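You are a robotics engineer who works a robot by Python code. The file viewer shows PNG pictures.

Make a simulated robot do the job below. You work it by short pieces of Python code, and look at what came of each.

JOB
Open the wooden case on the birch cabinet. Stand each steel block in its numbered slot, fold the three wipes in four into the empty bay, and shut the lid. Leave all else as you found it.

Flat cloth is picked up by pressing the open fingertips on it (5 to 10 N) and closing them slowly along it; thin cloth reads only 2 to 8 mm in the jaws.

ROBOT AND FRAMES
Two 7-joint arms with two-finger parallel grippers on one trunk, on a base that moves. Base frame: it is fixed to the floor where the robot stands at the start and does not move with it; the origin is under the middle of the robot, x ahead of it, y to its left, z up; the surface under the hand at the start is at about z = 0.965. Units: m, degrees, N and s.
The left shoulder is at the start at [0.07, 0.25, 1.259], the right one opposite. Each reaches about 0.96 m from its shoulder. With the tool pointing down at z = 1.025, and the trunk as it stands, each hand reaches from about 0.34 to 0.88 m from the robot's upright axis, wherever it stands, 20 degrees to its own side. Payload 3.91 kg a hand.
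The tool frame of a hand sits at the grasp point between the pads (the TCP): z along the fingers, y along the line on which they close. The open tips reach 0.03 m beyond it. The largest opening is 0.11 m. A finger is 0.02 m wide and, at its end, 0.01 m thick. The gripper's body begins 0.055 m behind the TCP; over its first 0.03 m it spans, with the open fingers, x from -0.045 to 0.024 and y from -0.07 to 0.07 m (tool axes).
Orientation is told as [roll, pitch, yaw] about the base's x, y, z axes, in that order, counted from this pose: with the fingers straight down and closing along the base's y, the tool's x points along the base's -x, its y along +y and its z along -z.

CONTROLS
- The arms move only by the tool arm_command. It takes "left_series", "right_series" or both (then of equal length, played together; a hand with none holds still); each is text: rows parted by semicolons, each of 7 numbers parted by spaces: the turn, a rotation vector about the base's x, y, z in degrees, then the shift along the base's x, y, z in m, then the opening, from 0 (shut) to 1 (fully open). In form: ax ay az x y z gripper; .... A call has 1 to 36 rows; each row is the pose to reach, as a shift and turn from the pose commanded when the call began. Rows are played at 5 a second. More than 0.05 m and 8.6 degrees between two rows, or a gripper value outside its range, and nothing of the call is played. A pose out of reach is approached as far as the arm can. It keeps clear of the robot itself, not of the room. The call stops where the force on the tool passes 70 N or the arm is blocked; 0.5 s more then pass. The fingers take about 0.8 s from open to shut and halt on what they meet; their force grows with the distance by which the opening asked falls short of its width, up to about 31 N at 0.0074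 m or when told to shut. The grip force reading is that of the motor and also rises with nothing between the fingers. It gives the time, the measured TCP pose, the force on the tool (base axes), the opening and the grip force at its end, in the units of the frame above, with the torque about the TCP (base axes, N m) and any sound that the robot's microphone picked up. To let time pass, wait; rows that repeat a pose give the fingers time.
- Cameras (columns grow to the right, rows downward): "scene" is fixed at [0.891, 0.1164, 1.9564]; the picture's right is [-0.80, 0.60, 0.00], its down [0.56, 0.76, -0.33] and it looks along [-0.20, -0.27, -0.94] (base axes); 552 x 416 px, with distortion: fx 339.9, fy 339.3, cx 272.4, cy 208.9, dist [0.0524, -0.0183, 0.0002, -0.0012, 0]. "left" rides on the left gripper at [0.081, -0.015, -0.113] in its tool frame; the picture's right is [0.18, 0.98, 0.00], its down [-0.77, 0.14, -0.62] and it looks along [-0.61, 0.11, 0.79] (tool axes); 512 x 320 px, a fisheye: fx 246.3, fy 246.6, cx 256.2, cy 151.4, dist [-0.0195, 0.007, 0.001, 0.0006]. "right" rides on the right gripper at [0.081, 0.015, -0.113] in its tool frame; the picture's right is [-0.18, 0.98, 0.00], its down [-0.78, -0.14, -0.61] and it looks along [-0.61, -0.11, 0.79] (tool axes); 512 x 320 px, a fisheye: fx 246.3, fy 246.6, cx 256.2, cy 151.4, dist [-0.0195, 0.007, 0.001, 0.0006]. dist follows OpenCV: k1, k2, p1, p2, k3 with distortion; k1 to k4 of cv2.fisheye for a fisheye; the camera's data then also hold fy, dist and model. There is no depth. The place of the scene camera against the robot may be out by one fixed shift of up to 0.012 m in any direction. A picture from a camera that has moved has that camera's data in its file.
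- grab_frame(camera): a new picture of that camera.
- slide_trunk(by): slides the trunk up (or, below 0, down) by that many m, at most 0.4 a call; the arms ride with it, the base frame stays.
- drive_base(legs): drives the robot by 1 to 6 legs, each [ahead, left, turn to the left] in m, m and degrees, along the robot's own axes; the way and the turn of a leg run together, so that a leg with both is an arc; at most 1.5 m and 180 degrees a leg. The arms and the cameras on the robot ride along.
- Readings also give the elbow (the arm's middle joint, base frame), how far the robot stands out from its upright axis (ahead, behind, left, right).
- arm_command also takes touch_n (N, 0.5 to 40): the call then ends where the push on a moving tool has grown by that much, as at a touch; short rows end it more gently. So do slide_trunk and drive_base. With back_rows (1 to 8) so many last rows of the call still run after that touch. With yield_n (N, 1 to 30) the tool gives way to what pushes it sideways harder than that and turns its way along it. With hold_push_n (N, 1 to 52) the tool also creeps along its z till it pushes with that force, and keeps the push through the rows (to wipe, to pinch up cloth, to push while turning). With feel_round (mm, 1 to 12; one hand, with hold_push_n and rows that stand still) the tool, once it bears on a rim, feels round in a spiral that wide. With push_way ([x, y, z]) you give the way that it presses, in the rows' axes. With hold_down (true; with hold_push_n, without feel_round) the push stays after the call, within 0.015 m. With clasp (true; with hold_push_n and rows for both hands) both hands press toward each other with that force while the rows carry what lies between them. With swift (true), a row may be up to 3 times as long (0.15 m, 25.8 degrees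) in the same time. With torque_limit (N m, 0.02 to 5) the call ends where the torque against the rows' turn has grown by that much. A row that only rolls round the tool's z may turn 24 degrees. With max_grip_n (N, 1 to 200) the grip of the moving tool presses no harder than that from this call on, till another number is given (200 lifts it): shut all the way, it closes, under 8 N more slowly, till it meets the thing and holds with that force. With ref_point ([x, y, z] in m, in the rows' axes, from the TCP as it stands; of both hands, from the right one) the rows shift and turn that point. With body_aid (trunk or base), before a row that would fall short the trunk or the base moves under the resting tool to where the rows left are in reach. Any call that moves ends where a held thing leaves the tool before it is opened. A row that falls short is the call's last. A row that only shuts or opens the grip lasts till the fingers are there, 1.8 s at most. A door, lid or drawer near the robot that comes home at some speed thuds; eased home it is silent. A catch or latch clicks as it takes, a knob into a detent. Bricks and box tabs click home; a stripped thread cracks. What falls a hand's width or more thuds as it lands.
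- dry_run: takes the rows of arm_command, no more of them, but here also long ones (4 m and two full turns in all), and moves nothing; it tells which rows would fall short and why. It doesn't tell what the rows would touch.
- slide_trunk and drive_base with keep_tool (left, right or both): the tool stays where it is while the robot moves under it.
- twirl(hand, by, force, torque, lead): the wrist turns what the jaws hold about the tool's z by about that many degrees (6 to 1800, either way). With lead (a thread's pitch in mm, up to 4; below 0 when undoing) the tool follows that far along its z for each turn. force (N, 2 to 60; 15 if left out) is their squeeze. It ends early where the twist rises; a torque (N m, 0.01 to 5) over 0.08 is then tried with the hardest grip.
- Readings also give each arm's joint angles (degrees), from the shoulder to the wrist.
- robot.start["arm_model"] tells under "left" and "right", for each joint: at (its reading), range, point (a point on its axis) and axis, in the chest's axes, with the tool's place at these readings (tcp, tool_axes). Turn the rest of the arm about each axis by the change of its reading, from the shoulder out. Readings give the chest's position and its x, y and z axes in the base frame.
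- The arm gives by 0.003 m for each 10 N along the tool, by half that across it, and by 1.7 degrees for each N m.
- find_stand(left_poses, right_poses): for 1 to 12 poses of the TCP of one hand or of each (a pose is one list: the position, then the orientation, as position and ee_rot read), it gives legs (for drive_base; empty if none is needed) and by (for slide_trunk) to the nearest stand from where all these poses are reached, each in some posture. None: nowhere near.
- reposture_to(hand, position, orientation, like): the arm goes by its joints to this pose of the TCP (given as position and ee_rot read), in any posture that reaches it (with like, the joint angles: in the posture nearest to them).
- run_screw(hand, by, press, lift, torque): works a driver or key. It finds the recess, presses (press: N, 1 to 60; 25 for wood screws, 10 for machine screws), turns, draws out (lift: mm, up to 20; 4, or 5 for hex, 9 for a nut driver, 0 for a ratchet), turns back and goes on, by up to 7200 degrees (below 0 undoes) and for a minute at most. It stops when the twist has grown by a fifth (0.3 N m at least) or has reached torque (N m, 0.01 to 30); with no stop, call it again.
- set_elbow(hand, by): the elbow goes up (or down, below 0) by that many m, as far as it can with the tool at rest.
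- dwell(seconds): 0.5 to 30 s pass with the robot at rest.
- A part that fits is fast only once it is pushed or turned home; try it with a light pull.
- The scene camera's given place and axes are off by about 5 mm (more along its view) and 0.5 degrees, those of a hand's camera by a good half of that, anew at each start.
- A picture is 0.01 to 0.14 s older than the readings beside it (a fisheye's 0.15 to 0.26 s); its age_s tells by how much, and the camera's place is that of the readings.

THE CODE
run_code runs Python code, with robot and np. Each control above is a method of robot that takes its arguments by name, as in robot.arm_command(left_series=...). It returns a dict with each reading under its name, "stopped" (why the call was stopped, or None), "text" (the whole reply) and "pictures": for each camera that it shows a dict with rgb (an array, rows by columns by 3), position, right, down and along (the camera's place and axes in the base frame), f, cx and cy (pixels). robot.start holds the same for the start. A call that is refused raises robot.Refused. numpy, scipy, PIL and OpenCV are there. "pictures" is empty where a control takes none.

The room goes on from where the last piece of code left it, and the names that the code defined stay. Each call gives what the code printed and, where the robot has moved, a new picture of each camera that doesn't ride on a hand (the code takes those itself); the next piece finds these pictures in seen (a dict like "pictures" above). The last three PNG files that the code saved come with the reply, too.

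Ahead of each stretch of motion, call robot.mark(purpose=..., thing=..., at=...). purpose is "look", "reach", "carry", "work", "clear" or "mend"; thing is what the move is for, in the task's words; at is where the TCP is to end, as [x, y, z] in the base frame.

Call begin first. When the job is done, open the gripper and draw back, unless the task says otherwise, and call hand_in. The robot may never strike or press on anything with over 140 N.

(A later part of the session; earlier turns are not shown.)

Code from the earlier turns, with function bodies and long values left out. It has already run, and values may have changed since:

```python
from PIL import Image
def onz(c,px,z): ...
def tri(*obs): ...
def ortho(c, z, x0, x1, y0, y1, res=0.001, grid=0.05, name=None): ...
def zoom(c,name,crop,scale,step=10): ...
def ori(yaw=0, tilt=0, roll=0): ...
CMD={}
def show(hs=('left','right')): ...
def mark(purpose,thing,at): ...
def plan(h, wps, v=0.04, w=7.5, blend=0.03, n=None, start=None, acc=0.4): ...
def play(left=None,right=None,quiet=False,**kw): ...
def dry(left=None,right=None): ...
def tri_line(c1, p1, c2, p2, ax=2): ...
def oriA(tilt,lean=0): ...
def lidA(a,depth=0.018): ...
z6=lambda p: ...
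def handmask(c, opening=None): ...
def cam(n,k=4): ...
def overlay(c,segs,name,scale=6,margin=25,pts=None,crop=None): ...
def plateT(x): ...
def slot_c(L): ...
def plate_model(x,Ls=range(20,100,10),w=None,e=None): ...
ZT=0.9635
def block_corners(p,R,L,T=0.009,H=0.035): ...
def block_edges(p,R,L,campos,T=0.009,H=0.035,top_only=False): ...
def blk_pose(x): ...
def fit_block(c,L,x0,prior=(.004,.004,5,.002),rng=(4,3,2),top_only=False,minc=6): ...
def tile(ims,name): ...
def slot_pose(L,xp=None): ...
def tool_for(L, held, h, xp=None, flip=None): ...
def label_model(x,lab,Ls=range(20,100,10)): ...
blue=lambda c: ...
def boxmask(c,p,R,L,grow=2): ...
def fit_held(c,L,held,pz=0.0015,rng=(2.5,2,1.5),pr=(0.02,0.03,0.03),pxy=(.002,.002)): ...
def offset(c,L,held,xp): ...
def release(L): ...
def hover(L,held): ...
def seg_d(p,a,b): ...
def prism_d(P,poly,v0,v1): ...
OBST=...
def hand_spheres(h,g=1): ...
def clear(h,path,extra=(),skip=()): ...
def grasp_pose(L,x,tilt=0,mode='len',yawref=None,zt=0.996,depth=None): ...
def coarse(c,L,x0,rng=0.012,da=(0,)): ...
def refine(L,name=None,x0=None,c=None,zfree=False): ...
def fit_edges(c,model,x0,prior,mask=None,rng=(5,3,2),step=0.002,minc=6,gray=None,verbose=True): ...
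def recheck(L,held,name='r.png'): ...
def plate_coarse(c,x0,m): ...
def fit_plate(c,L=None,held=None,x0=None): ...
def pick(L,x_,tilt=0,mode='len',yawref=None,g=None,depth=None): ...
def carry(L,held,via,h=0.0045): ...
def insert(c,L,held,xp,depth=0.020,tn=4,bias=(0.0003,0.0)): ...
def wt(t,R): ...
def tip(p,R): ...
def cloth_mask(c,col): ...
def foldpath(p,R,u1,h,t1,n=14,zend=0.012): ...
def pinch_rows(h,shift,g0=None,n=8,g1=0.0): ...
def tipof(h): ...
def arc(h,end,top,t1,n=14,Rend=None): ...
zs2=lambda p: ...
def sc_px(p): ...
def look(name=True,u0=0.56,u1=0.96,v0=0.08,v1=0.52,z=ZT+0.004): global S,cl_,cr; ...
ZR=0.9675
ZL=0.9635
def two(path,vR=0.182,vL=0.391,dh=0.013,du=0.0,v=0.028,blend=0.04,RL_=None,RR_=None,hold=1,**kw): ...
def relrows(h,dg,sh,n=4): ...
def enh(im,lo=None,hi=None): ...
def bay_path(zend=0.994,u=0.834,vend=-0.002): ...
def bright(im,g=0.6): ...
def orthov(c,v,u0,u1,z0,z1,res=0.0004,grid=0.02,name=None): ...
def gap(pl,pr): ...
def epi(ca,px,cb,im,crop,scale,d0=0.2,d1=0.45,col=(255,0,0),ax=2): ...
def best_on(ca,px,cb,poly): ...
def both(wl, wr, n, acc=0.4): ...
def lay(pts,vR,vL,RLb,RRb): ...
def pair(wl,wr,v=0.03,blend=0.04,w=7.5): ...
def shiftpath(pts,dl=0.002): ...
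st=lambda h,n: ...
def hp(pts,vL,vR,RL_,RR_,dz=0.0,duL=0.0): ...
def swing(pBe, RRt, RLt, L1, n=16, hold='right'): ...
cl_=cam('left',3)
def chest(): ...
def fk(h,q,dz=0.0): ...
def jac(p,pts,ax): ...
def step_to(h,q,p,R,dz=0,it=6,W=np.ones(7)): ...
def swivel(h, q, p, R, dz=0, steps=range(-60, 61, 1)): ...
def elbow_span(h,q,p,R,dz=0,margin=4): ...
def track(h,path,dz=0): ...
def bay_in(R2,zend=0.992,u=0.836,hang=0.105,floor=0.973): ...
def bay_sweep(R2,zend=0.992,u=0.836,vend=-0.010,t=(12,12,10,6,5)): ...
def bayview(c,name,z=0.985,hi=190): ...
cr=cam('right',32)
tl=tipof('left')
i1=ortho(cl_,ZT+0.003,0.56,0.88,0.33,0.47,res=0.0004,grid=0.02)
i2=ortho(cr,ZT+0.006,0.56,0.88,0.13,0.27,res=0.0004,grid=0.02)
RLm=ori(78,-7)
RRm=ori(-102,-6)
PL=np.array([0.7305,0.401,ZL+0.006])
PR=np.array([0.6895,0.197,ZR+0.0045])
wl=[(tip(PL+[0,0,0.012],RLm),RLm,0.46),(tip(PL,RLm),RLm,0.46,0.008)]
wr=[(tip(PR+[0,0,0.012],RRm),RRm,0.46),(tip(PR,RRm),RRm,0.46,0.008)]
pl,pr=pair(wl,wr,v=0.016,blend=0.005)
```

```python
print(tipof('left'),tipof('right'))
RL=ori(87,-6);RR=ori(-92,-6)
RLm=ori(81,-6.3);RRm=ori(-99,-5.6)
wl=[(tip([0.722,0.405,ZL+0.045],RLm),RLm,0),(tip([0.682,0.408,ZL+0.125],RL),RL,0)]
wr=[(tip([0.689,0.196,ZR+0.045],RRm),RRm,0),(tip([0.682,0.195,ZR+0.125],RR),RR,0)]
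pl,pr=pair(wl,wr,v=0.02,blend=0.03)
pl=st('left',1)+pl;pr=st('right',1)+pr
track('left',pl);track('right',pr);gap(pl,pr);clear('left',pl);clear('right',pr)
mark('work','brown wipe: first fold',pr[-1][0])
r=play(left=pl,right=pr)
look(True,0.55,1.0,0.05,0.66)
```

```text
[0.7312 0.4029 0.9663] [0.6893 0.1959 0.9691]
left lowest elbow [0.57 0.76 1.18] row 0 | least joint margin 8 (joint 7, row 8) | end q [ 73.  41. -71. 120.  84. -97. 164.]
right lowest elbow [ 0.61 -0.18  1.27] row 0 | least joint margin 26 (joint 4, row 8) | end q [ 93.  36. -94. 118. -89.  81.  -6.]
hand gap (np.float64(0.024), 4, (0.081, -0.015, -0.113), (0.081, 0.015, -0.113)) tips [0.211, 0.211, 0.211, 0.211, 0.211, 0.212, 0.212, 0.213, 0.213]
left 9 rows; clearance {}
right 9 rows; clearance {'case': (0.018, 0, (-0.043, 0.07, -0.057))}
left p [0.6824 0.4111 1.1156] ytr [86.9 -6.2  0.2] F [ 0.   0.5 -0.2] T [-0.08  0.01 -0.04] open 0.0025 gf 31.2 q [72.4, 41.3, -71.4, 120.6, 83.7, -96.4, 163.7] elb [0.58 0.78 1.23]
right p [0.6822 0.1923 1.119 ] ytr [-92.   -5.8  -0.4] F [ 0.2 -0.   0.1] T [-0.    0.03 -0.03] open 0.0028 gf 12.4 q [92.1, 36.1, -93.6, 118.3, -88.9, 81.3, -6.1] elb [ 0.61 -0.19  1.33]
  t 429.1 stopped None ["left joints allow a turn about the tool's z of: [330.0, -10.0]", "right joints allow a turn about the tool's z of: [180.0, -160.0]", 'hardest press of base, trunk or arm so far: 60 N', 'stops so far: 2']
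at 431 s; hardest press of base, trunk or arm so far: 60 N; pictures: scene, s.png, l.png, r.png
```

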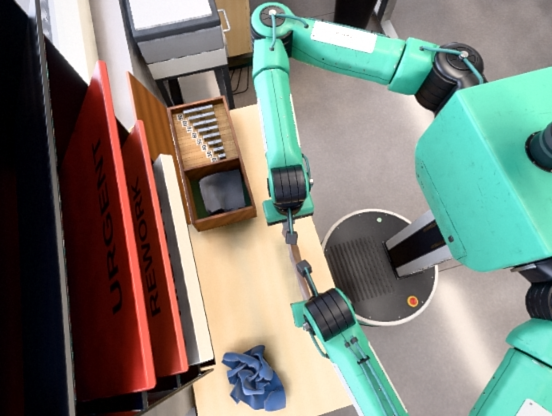

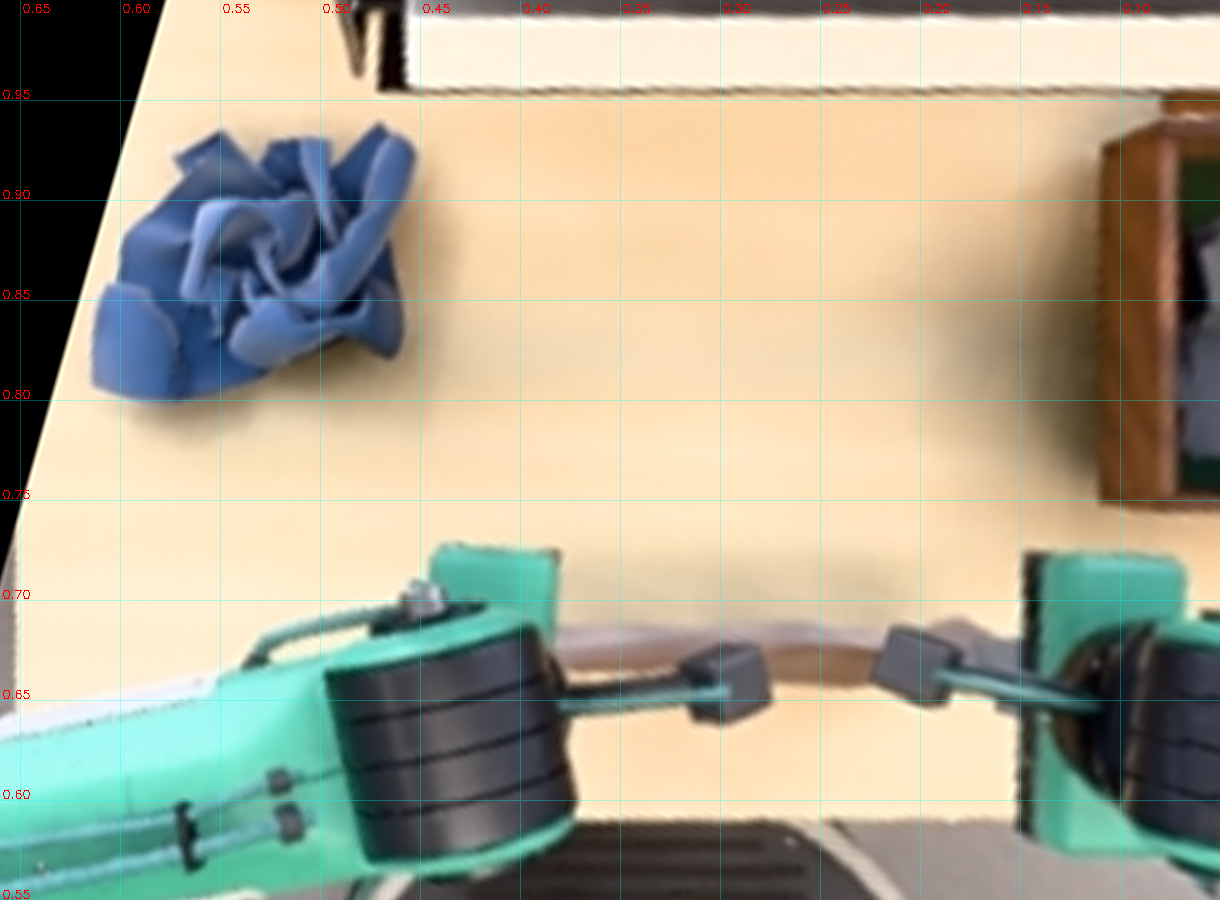

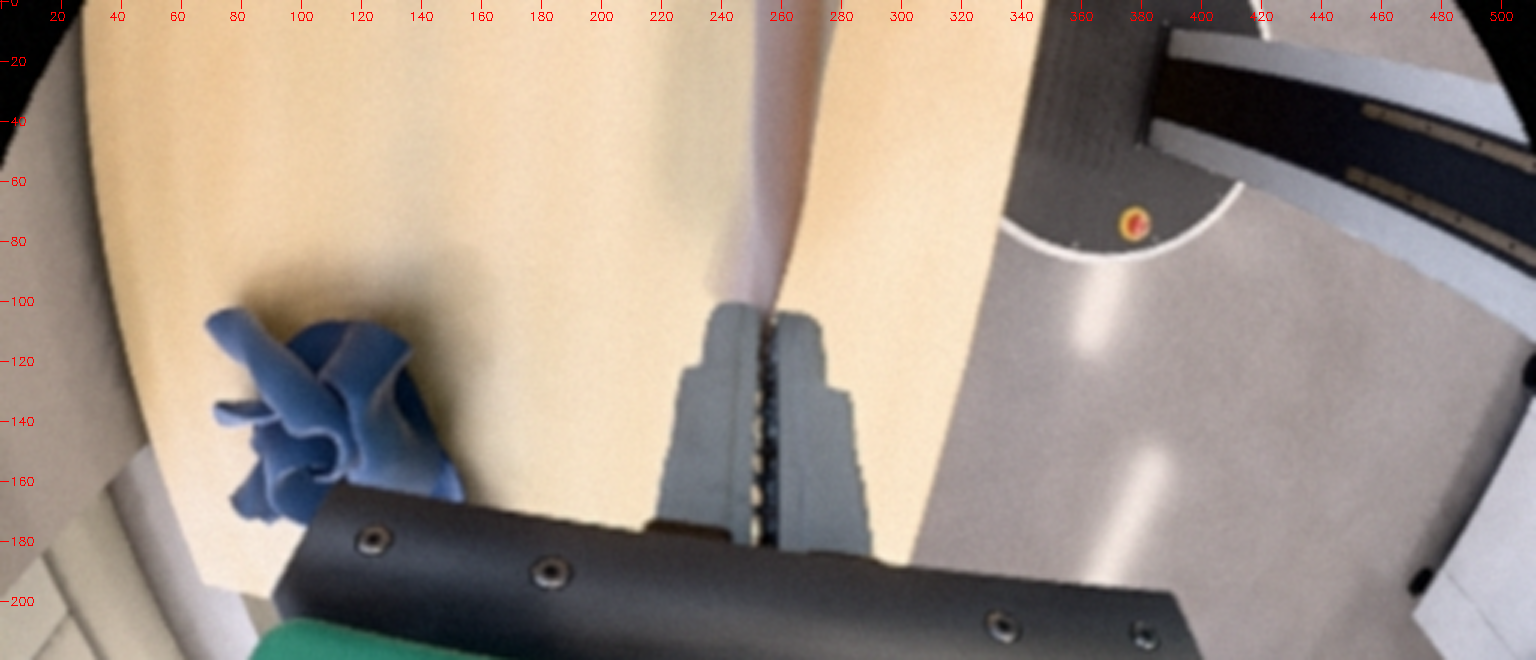

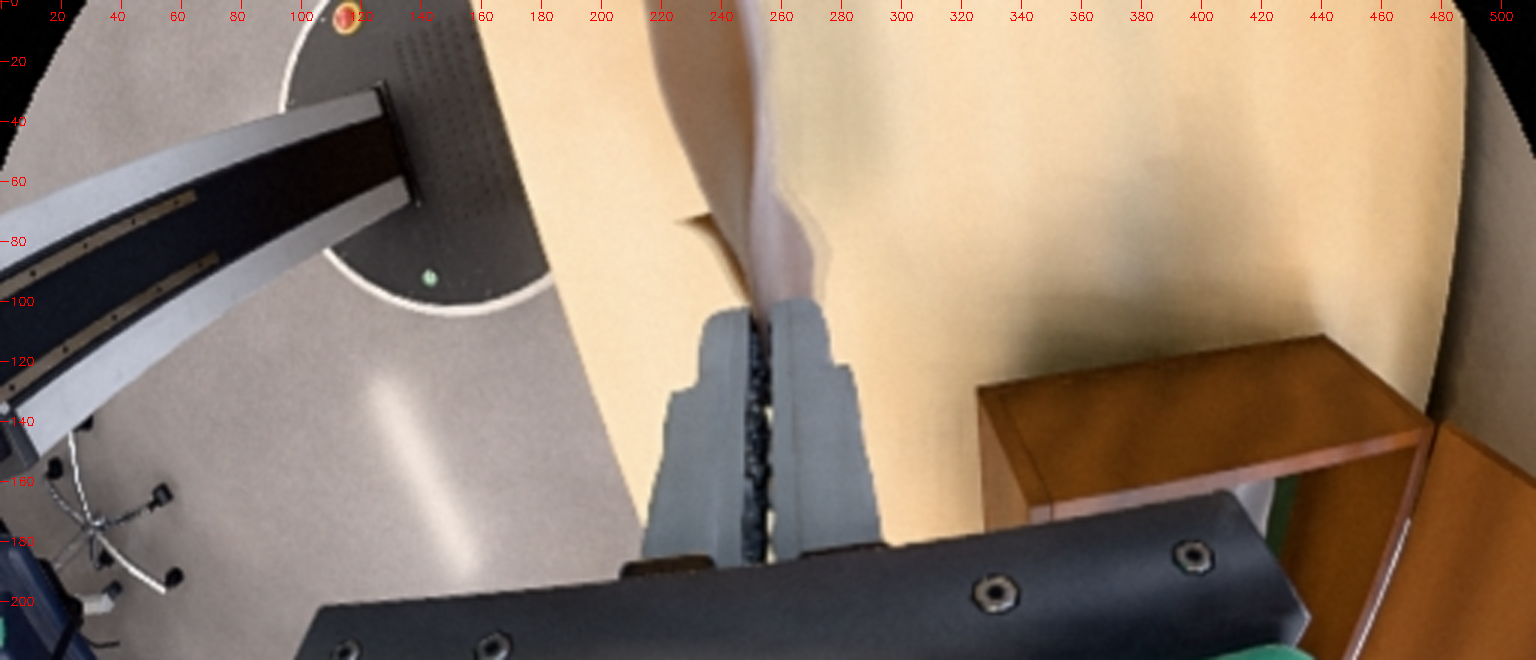

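```python
RL=ori(86,-6);RR=ori(-91,-6)
wl,wr=hp([(0.693,0.098),(0.727,0.062),(0.770,0.029),(0.796,0.016)],0.408,0.195,RL,RR)
pl,pr=pair(wl,wr,v=0.018,blend=0.04)
track('left',pl);track('right',pr);gap(pl,pr);clear('left',pl);clear('right',pr)
print([ (q[0]+0.03*q[1][:,2]).round(3) for q in pr])
```

```text
left lowest elbow [0.59 0.74 1.19] row 10 | least joint margin 9 (joint 7, row 0) | end q [ 67.  35. -76.  97.  75. -87. 146.]
right lowest elbow [ 0.63 -0.15  1.28] row 10 | least joint margin 26 (joint 4, row 0) | end q [ 83.  30. -98.  95. -95.  74. -23.]
hand gap (np.float64(0.025), 2, (0.081, -0.015, -0.113), (0.081, 0.015, -0.113)) tips [0.213, 0.213, 0.213, 0.213, 0.213, 0.213, 0.213, 0.213, 0.213, 0.213, 0.213]
left 11 rows; clearance {}
right 11 rows; clearance {'case': (0.033, 10, (-0.043, 0.07, -0.057))}
[array([0.684, 0.195, 1.086]), array([0.692, 0.195, 1.071]), array([0.701, 0.195, 1.058]), array([0.712, 0.195, 1.046]), array([0.724, 0.195, 1.034]), array([0.736, 0.195, 1.023]), array([0.748, 0.195, 1.013]), array([0.761, 0.195, 1.004]), array([0.775, 0.195, 0.995]), array([0.79 , 0.195, 0.986]), array([0.796, 0.195, 0.984])]
at 431 s; hardest press of base, trunk or arm so far: 60 N; pictures: none, as the robot has not moved
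```

```python
mark('work','brown wipe: first fold',pr[-1][0])
r=play(left=pl,right=pr)
look(True,0.55,1.0,0.05,0.66)
```

```text
left p [0.7951 0.4114 1.0069] ytr [86.3 -6.3 -0.1] F [-0.5  0.5  0.6] T [-0.08 -0.01 -0.03] open 0.0025 gf 31.2 q [66.6, 34.8, -75.7, 97.1, 74.4, -87.3, 145.9] elb [0.59 0.74 1.19]
right p [0.7953 0.1918 1.0104] ytr [-91.1  -6.1  -0.2] F [-0.   0.1  0.6] T [-0.01 -0.01 -0.03] open 0.0028 gf 12.3 q [83.3, 29.7, -98.1, 95.0, -94.5, 73.6, -23.4] elb [ 0.63 -0.15  1.27]
  t 434.0 stopped None ["left joints allow a turn about the tool's z of: [320.0, -30.0]", "right joints allow a turn about the tool's z of: [200.0, -140.0]", 'hardest press of base, trunk or arm so far: 60 N', 'stops so far: 2']
at 434 s; hardest press of base, trunk or arm so far: 60 N; pictures: scene, s.png, l.png, r.png
```

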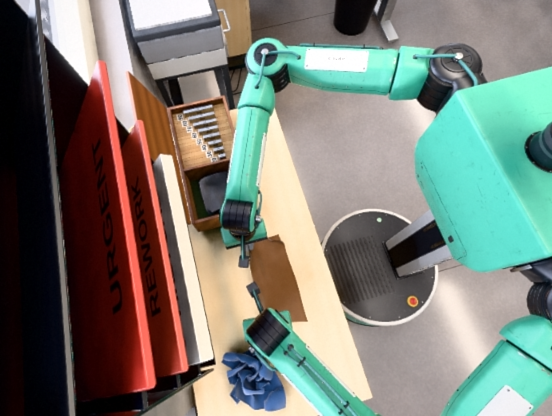

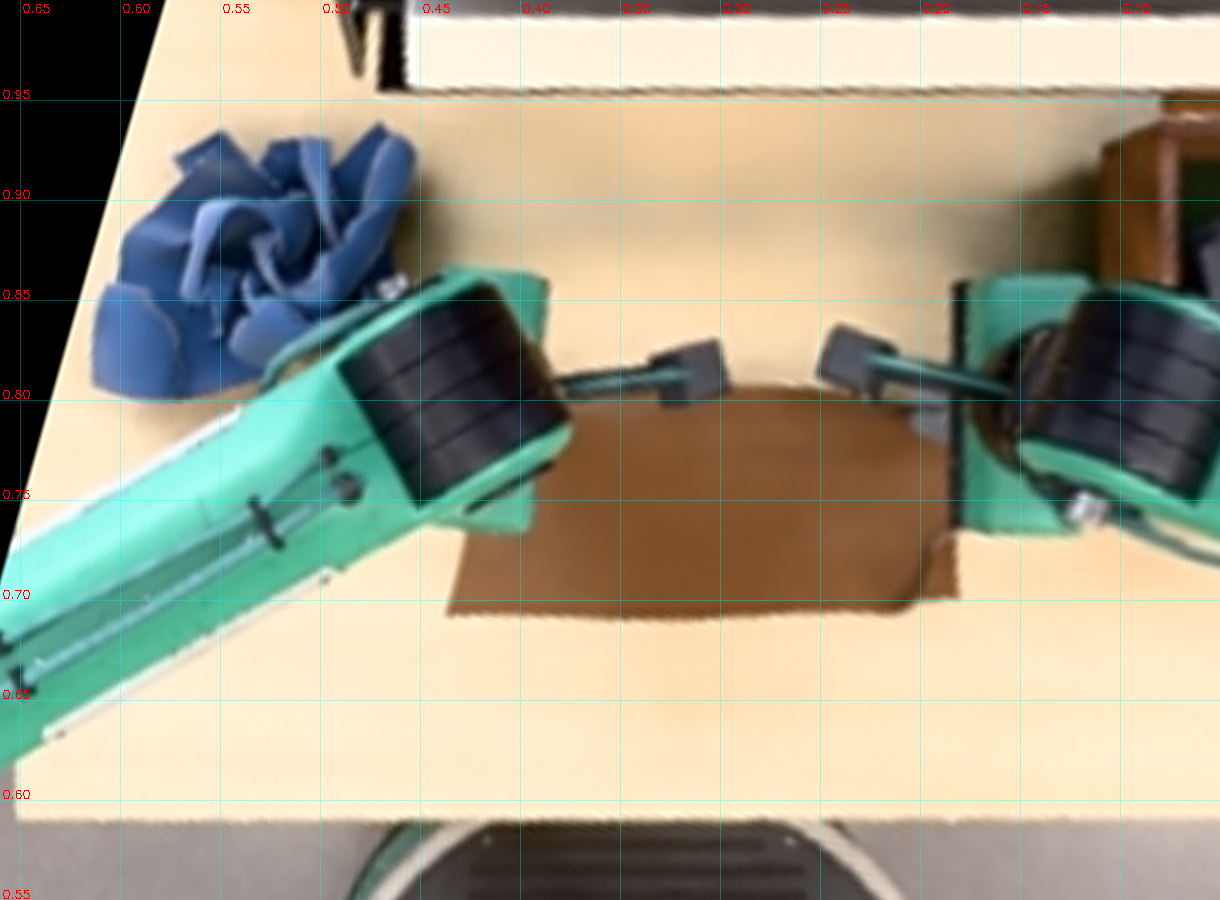

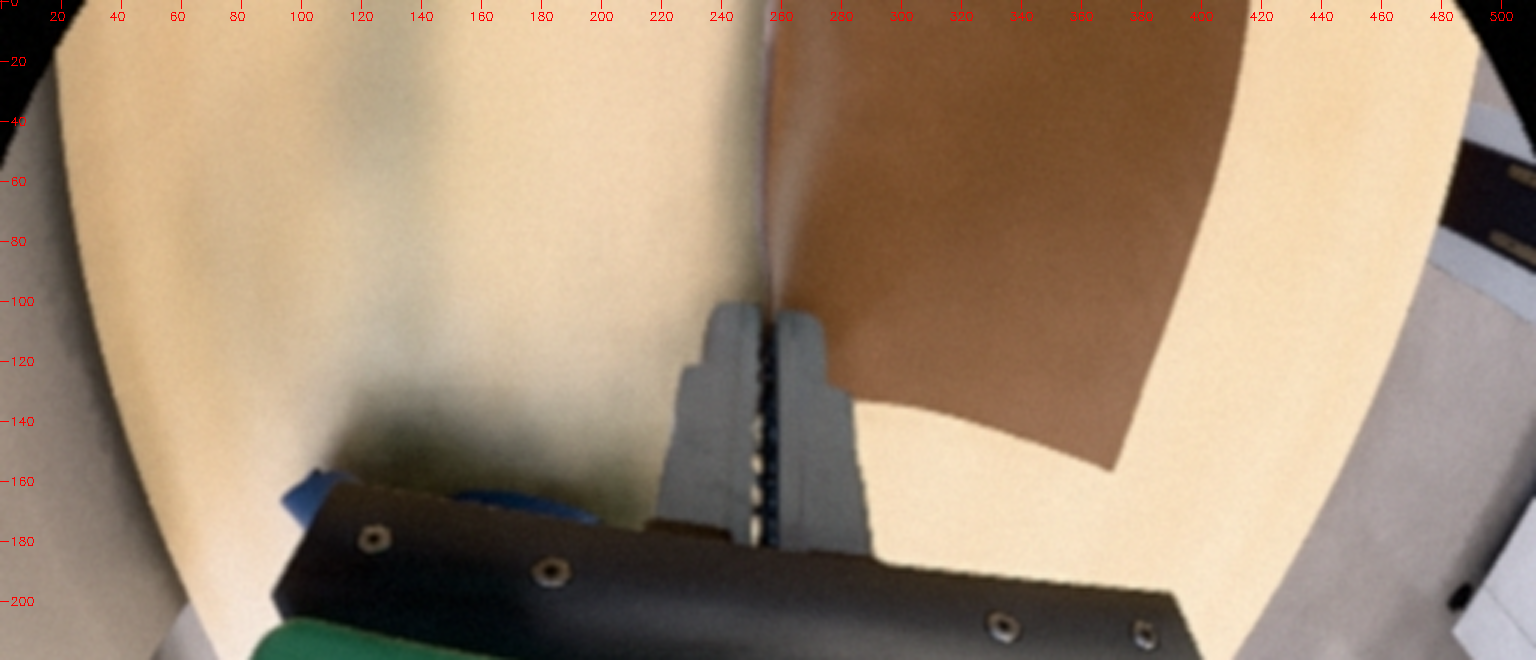

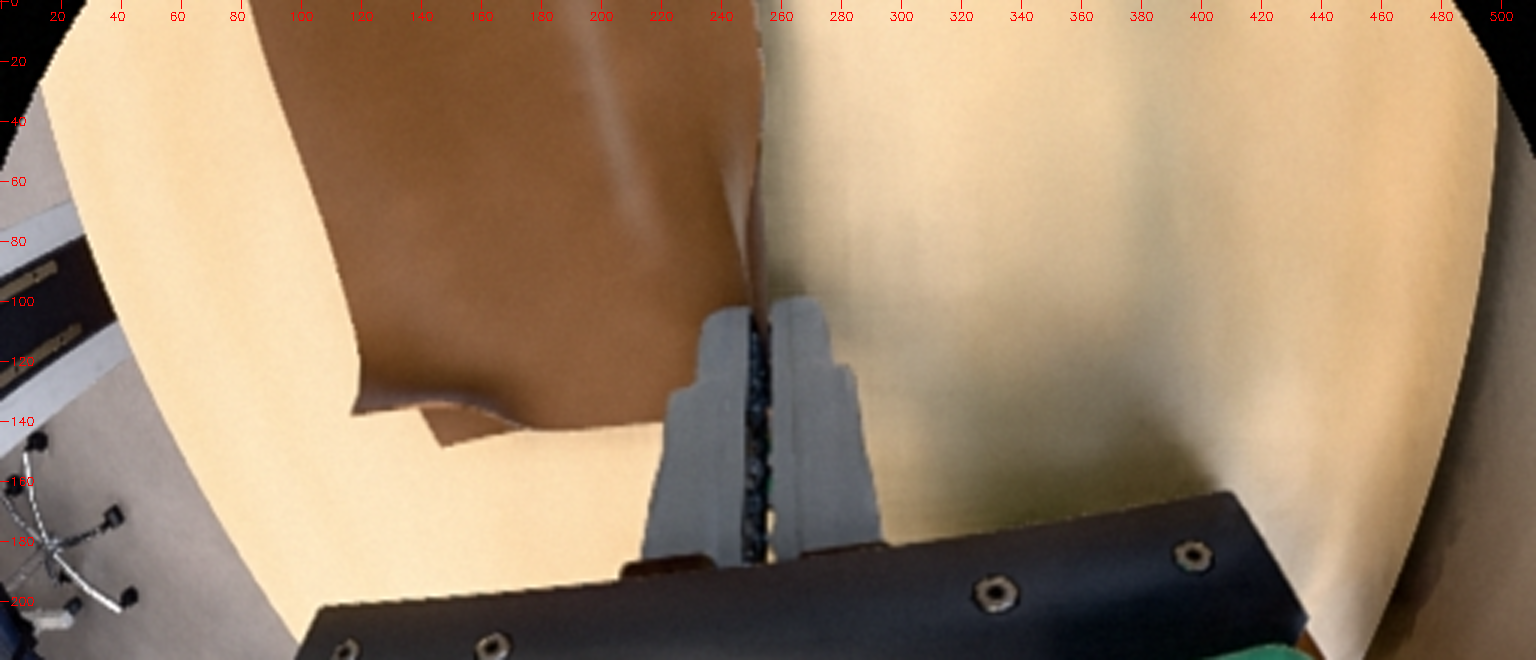

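```python
S=cam('scene',16)
zoom(S,'a.png',(212,336,298,416),12,10)
print(S['position'])
for h in ('left','right'): print(h,hand_spheres(h))
print(OBST)
```

```text
[0.7893 0.4286 1.9433]
left [((0, 0, -0.19), 0.068), ((0, 0, -0.15), 0.048), ((0.081, -0.015, -0.113), 0.028), ((-0.045, 0, -0.11), 0.025), ((-0.043, -0.07, -0.057), 0.004), ((-0.043, 0, -0.057), 0.004), ((-0.043, 0.07, -0.057), 0.004), ((0.022, -0.07, -0.057), 0.004), ((0.022, 0, -0.057), 0.004), ((0.022, 0.07, -0.057), 0.004), ((-0.022, -0.075, -0.09), 0.012), ((-0.022, -0.075, -0.125), 0.012), ((-0.022, 0, -0.09), 0.012), ((-0.022, 0, -0.125), 0.012), ((-0.022, 0.075, -0.09), 0.012), ((-0.022, 0.075, -0.125), 0.012), ((0.018, -0.075, -0.09), 0.012), ((0.018, -0.075, -0.125), 0.012), ((0.018, 0, -0.09), 0.012), ((0.018, 0, -0.125), 0.012), ((0.018, 0.075, -0.09), 0.012), ((0.018, 0.075, -0.125), 0.012)]
right [((0, 0, -0.19), 0.068), ((0, 0, -0.15), 0.048), ((0.081, 0.015, -0.113), 0.028), ((-0.045, 0, -0.11), 0.025), ((-0.043, -0.07, -0.057), 0.004), ((-0.043, 0, -0.057), 0.004), ((-0.043, 0.07, -0.057), 0.004), ((0.022, -0.07, -0.057), 0.004), ((0.022, 0, -0.057), 0.004), ((0.022, 0.07, -0.057), 0.004), ((-0.022, -0.075, -0.09), 0.012), ((-0.022, -0.075, -0.125), 0.012), ((-0.022, 0, -0.09), 0.012), ((-0.022, 0, -0.125), 0.012), ((-0.022, 0.075, -0.09), 0.012), ((-0.022, 0.075, -0.125), 0.012), ((0.018, -0.075, -0.09), 0.012), ((0.018, -0.075, -0.125), 0.012), ((0.018, 0, -0.09), 0.012), ((0.018, 0, -0.125), 0.012), ((0.018, 0.075, -0.09), 0.012), ((0.018, 0.075, -0.125), 0.012)]
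{'rack': ([(1.04, 1.12), (0.893, 1.295), (0.87, 1.41), (0.87, 1.8), (1.04, 1.8)], 0.11, 0.48), 'wall': ([(1.04, 0), (1.04, 2), (1.3, 2), (1.3, 0)], -0.03, 2), 'lid': ([(0.925, 1.05), (0.96, 1.227), (0.97, 1.225), (0.935, 1.045)], -0.28, 0.109), 'case': ([(0.745, 0.96), (0.745, 1.049), (0.926, 1.049), (0.926, 0.96)], -0.28, 0.109), 'top': ([(0.588, 0.5), (0.588, 0.963), (1.023, 0.963), (1.023, 0.5)], -0.287, 0.653)}
at 434 s; hardest press of base, trunk or arm so far: 60 N; pictures: a.png
```

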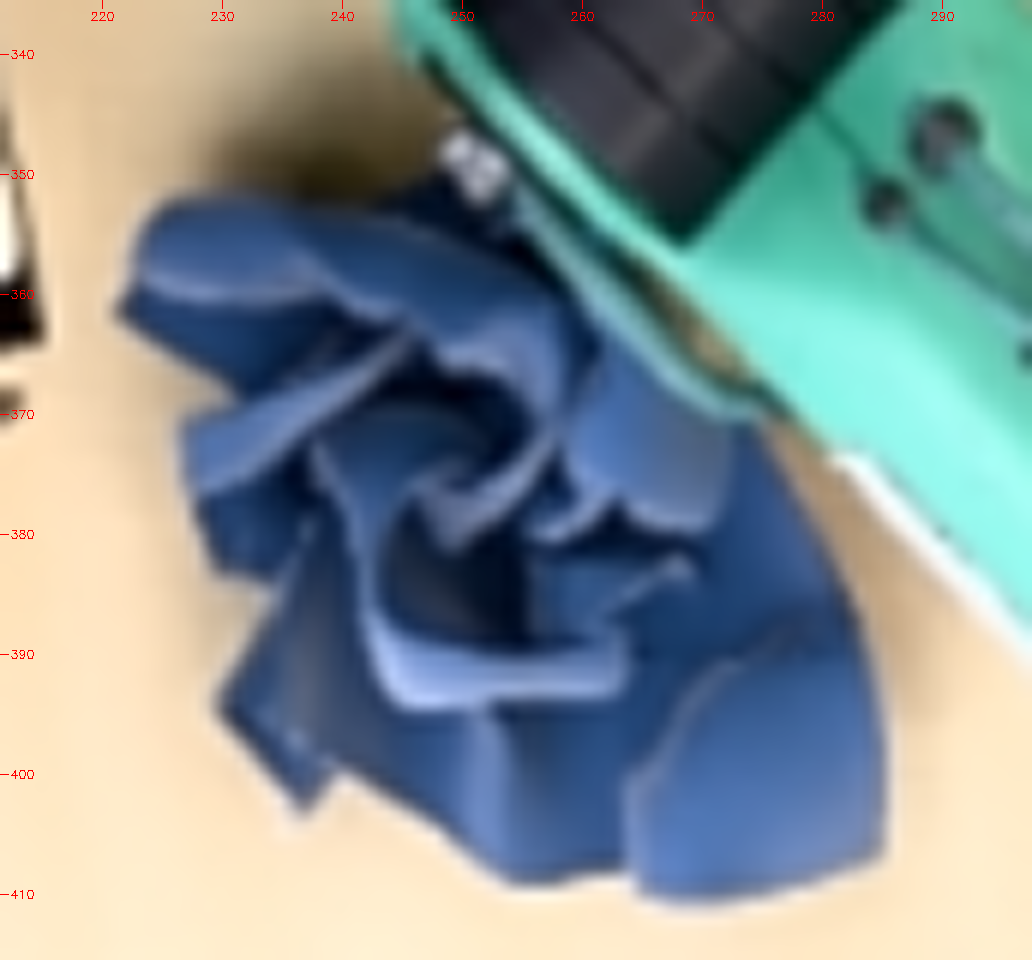

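```python
pL,RL=CMD['left'];pR,RR=CMD['right']
relL=[(pL+[0.006,0,0],RL,0.14),(pL+[0.012,0,0.001],RL,0.28),(pL+[0.012,0,0.004],RL,0.28)]
relR=[(pR+[0.006,0,0],RR,0.14),(pR+[0.012,0,0.001],RR,0.28),(pR+[0.012,0,0.004],RR,0.28)]
Rh=ori(-40,28)
pl=relL+plan('left',[(pL+[0.008,0.0,0.055],RL,0.28,0.025),([0.745,0.53,1.095],ori(30,8),0.36),([0.735,0.665,1.075],Rh,0.40)],v=0.035,start=relL[-1])
R2=ori(0)
pr=relR+plan('right',[(pR+[0.008,0.004,0.055],RR,0.28,0.025),([0.775,0.225,1.07],ori(-55,-3),0.45),(tip([0.758,0.316,ZR+0.05],R2),R2,0.68)],v=0.03,start=relR[-1])
N=max(len(pl),len(pr));pl+= [pl[-1]]*(N-len(pl));pr+=[pr[-1]]*(N-len(pr))
track('left',pl);track('right',pr);gap(pl,pr);clear('left',pl);clear('right',pr)
dry(left=pl,right=pr)
```

```text
left lowest elbow [0.59 0.74 1.19] row 0 | least joint margin 20 (joint 6, row 10) | end q [ 69.  81. -78. 116.  85. -56.  -5.]
right lowest elbow [ 0.63 -0.15  1.28] row 0 | least joint margin 34 (joint 6, row 12) | end q [  88.   13.  -99.   92.  -93.   81. -101.]
hand gap (np.float64(0.023), 4, (0.081, -0.015, -0.113), (0.081, 0.015, -0.113)) tips [0.213, 0.213, 0.213, 0.212, 0.211, 0.214, 0.223, 0.234, 0.244, 0.253, 0.261, 0.268, 0.274, 0.277, 0.278, 0.279, 0.28, 0.281, 0.288, 0.301, 0.313, 0.325, 0.337, 0.342]
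left 24 rows; clearance {'rack': (0.034, 5, (0, 0, -0.19))}
right 24 rows; clearance {'rack': (0.034, 5, (0, 0, -0.19)), 'lid': (0.056, 1, (-0.043, 0.07, -0.057)), 'case': (0.033, 0, (-0.043, 0.07, -0.057))}
every row is in reach
at 434 s; hardest press of base, trunk or arm so far: 60 N; pictures: scene
```

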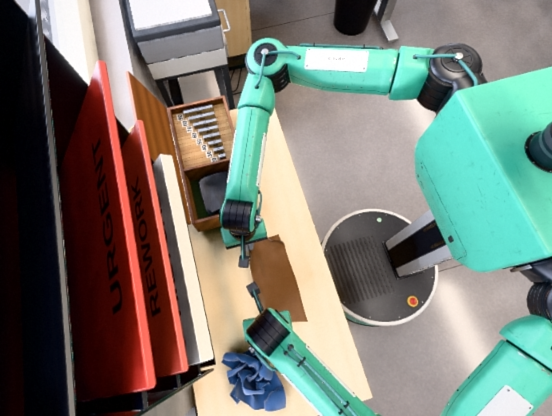

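```python
mark('clear','brown wipe',pr[5][0])
r=play(left=pl[:6],right=pr[:6],quiet=True) if False else None
mark('reach','brown wipe: middle of the folded strip',pr[-1][0])
r=play(left=pl,right=pr)
look(True,0.6,0.9,0.12,0.5)
```

```text
left p [0.7346 0.6656 1.0714] ytr [-39.5  27.6  -0.2] F [-0.1  0.3  0.1] T [-0.01 -0.01  0.  ] open 0.0425 gf 0.2 q [66.5, 80.5, -76.3, 116.6, 84.2, -55.6, -4.0] elb [0.36 0.92 1.29]
right p [0.7574 0.3157 1.0442] ytr [ 0.3 -0.  -0.6] F [0.2 0.2 0.1] T [-0.03  0.02 -0.01] open 0.0738 gf 0.1 q [87.3, 12.6, -98.7, 91.8, -93.3, 81.3, -100.9] elb [ 0.67 -0.04  1.3 ]
  t 439.9 stopped None ["left joints allow a turn about the tool's z of: [160.0, -170.0]", "right joints allow a turn about the tool's z of: [270.0, -70.0]", 'hardest press of base, trunk or arm so far: 60 N', 'stops so far: 2']
at 440 s; hardest press of base, trunk or arm so far: 60 N; pictures: scene, s.png, l.png, r.png
```

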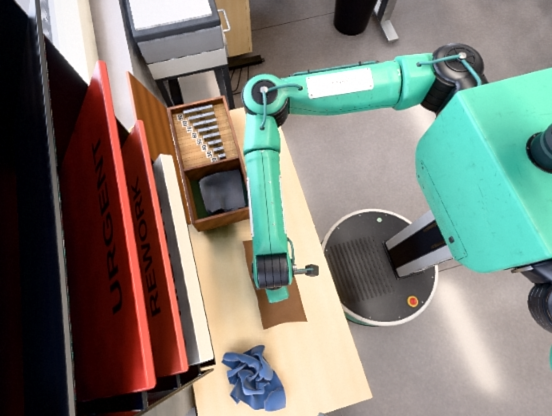

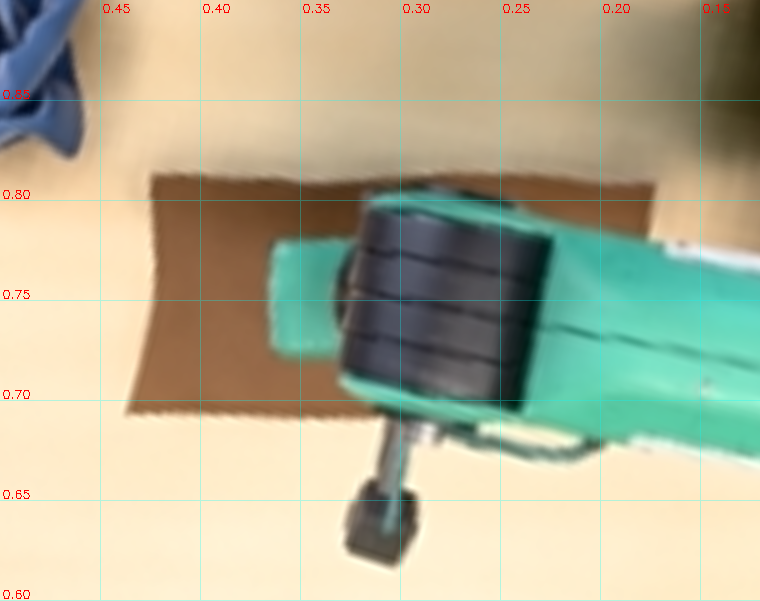

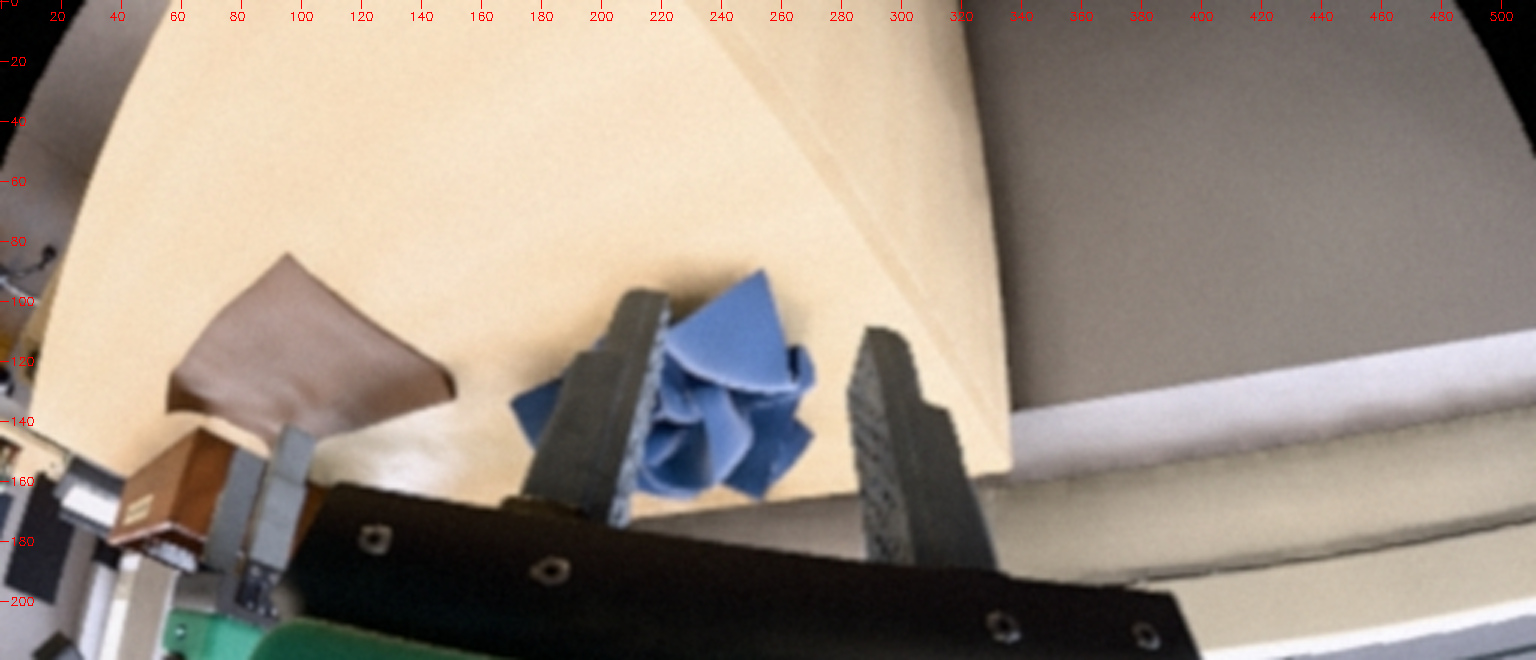

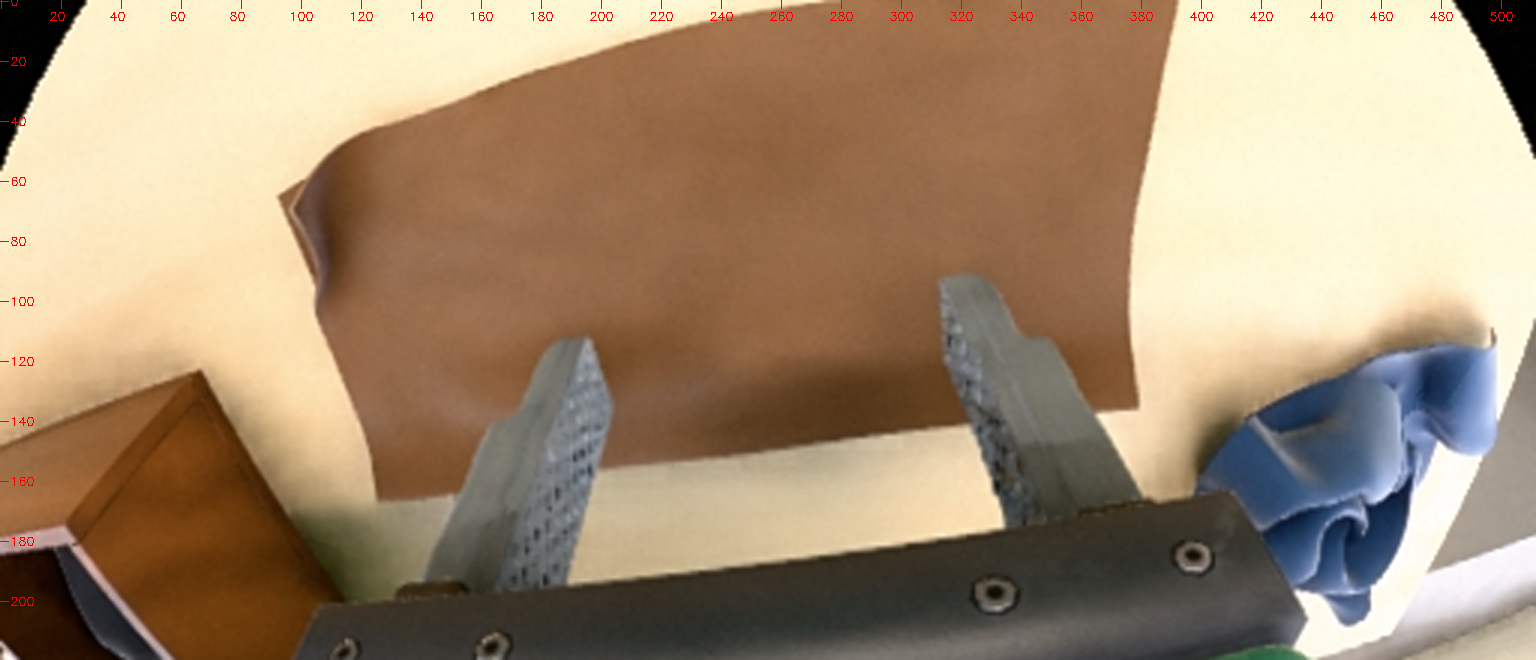

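```python
for nm,px,z in [('near-right bottom',(92.5,65.5),ZR),('right mid',(108,110),ZR+.003),('far-right',(125.5,166.5),ZR+.012),('far-left',(379,136),ZR+.012),('left mid',(376.5,85),ZR+.004),('left near',(392,0),ZR+.002),('near mid',(240,5),ZR+.002),('far mid',(260,150),ZR+.012)]:
    print(nm,onz(cr,px,z).round(4))
print(tri((cl_,(253.5,89.5)),(S,(285,407))))
print(tri((cl_,(253.5,89.5)),(cr,(497,109))))
cl_b=cl_;cr_b=cr
ortho(cr,ZR+0.003,0.66,0.85,0.15,0.47,res=0.0003,grid=0.02,name='o.png')
zoom(cl_,'l.png',(160,75,290,180),9,10);
```

```text
near-right bottom [0.7026 0.1774 0.9675]
right mid [0.7478 0.1755 0.9705]
far-right [0.8096 0.168  0.9795]
far-left [0.8142 0.419  0.9795]
left mid [0.7667 0.4153 0.9715]
left near [0.6952 0.4299 0.9695]
near mid [0.6912 0.3152 0.9695]
far mid [0.8119 0.3089 0.9795]
(array([0.8061, 0.6127, 0.9639]), [0.0026, 0.0026])
(array([0.8083, 0.6092, 0.9622]), [0.0019, 0.0019])
at 440 s; hardest press of base, trunk or arm so far: 60 N; pictures: o.png, l.png
```

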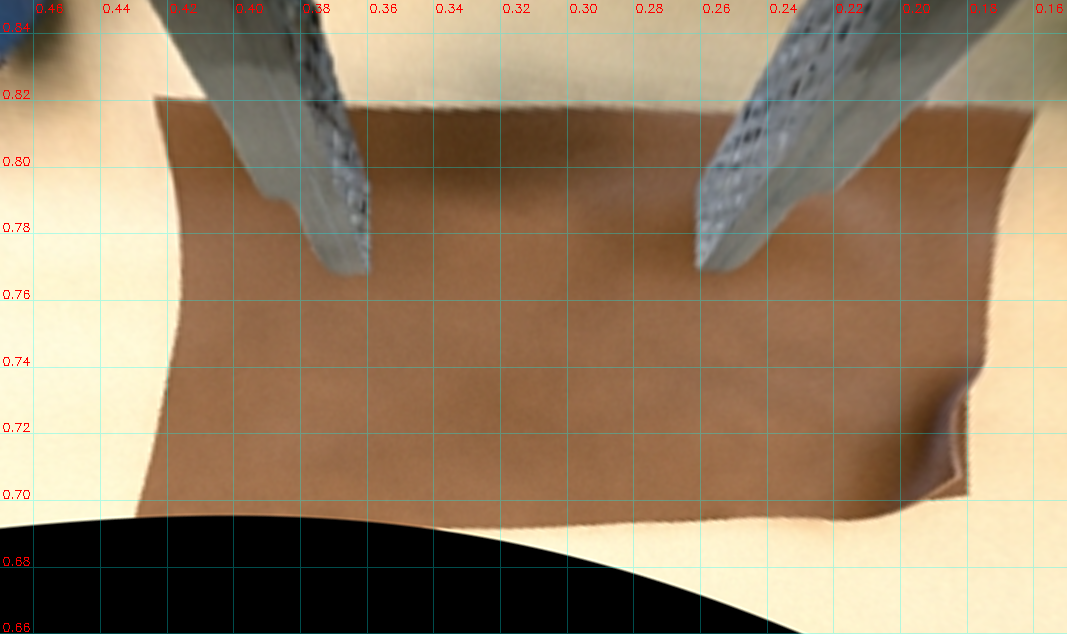

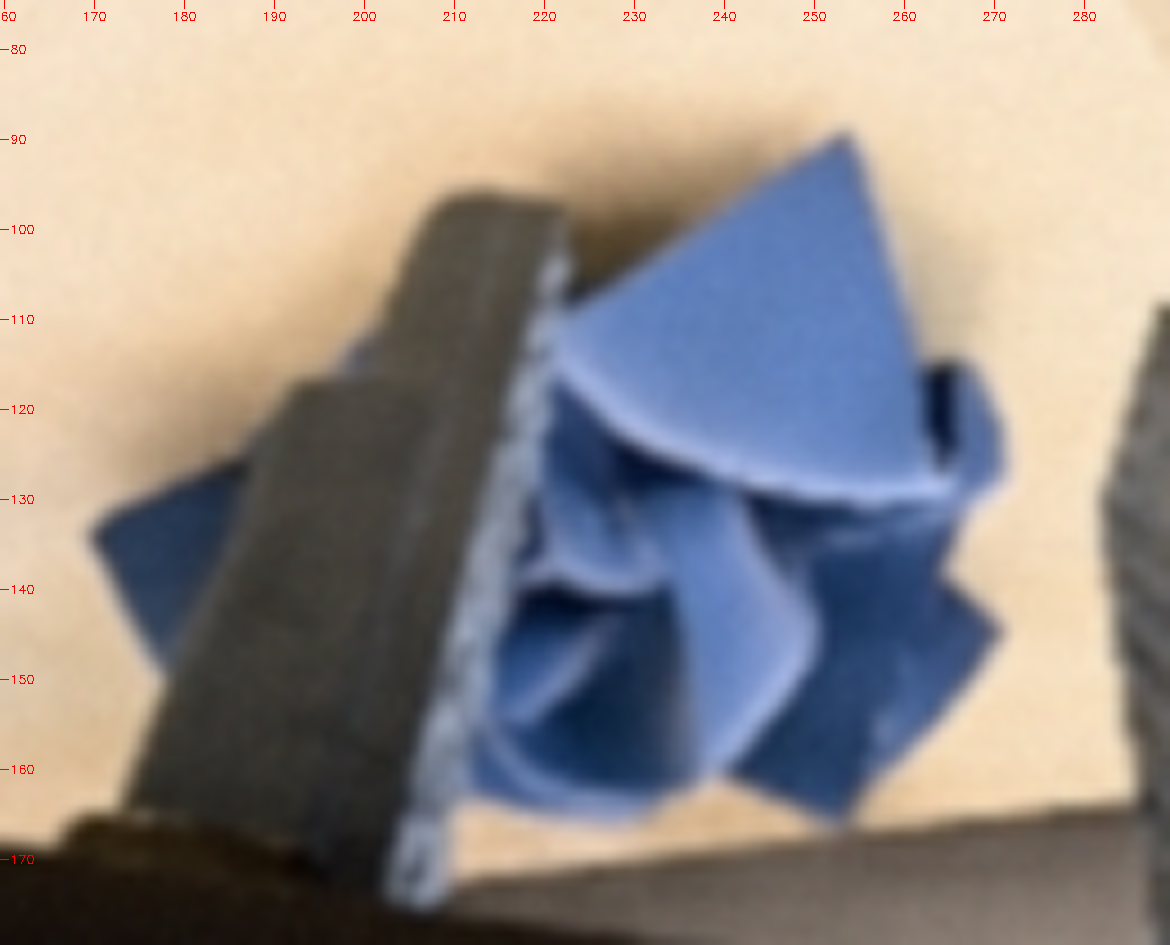

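```python
R2=ori(-4)
pt=tip([0.757,0.304,ZR+0.005],R2)
pr=plan('right',[(pt+[0,0,0.012],R2,0.68),(pt,R2,0.68,0.008)],v=0.02)
track('right',pr)
mark('reach','brown wipe: middle of the folded strip',pt)
play(right=pr,quiet=True)
mark('work','brown wipe: pinch for the second fold',pt-[0,0,0.004])
play(right=st('right',4),hold_push_n=8)
play(right=pinch_rows('right',[0,0,0],n=10)+[],hold_push_n=8)
look(True,0.6,0.9,0.12,0.5)
```

```text
right lowest elbow [ 0.66 -0.05  1.27] row 4 | least joint margin 34 (joint 6, row 0) | end q [  84.   14. -101.   92.  -96.   78.  -97.]
right p [0.7566 0.3039 0.9991] ytr [-3.8  0.1 -0.4] F [1.3 0.9 6.5] T [-0.   -0.02 -0.01] open 0.0738 gf 0.0 q [84.5, 13.5, -101.8, 91.3, -96.1, 77.3, -97.4] elb [ 0.66 -0.05  1.28]
  t 442.4 stopped None ["right joints allow a turn about the tool's z of: [270.0, -70.0]", 'hardest press of base, trunk or arm so far: 60 N', 'stops so far: 2']
right p [0.7563 0.3047 0.9991] ytr [-3.8  0.2 -0.1] F [-0.4  1.3  8.3] T [-0.04  0.01 -0.01] open 0.0031 gf 22.7 q [84.4, 13.6, -101.7, 91.4, -96.2, 77.1, -97.4] elb [ 0.66 -0.05  1.28]
  t 447.0 stopped None ["right joints allow a turn about the tool's z of: [270.0, -70.0]", 'hardest press of base, trunk or arm so far: 60 N', 'stops so far: 2']
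at 447 s; hardest press of base, trunk or arm so far: 60 N; pictures: scene, s.png, l.png, r.png
```

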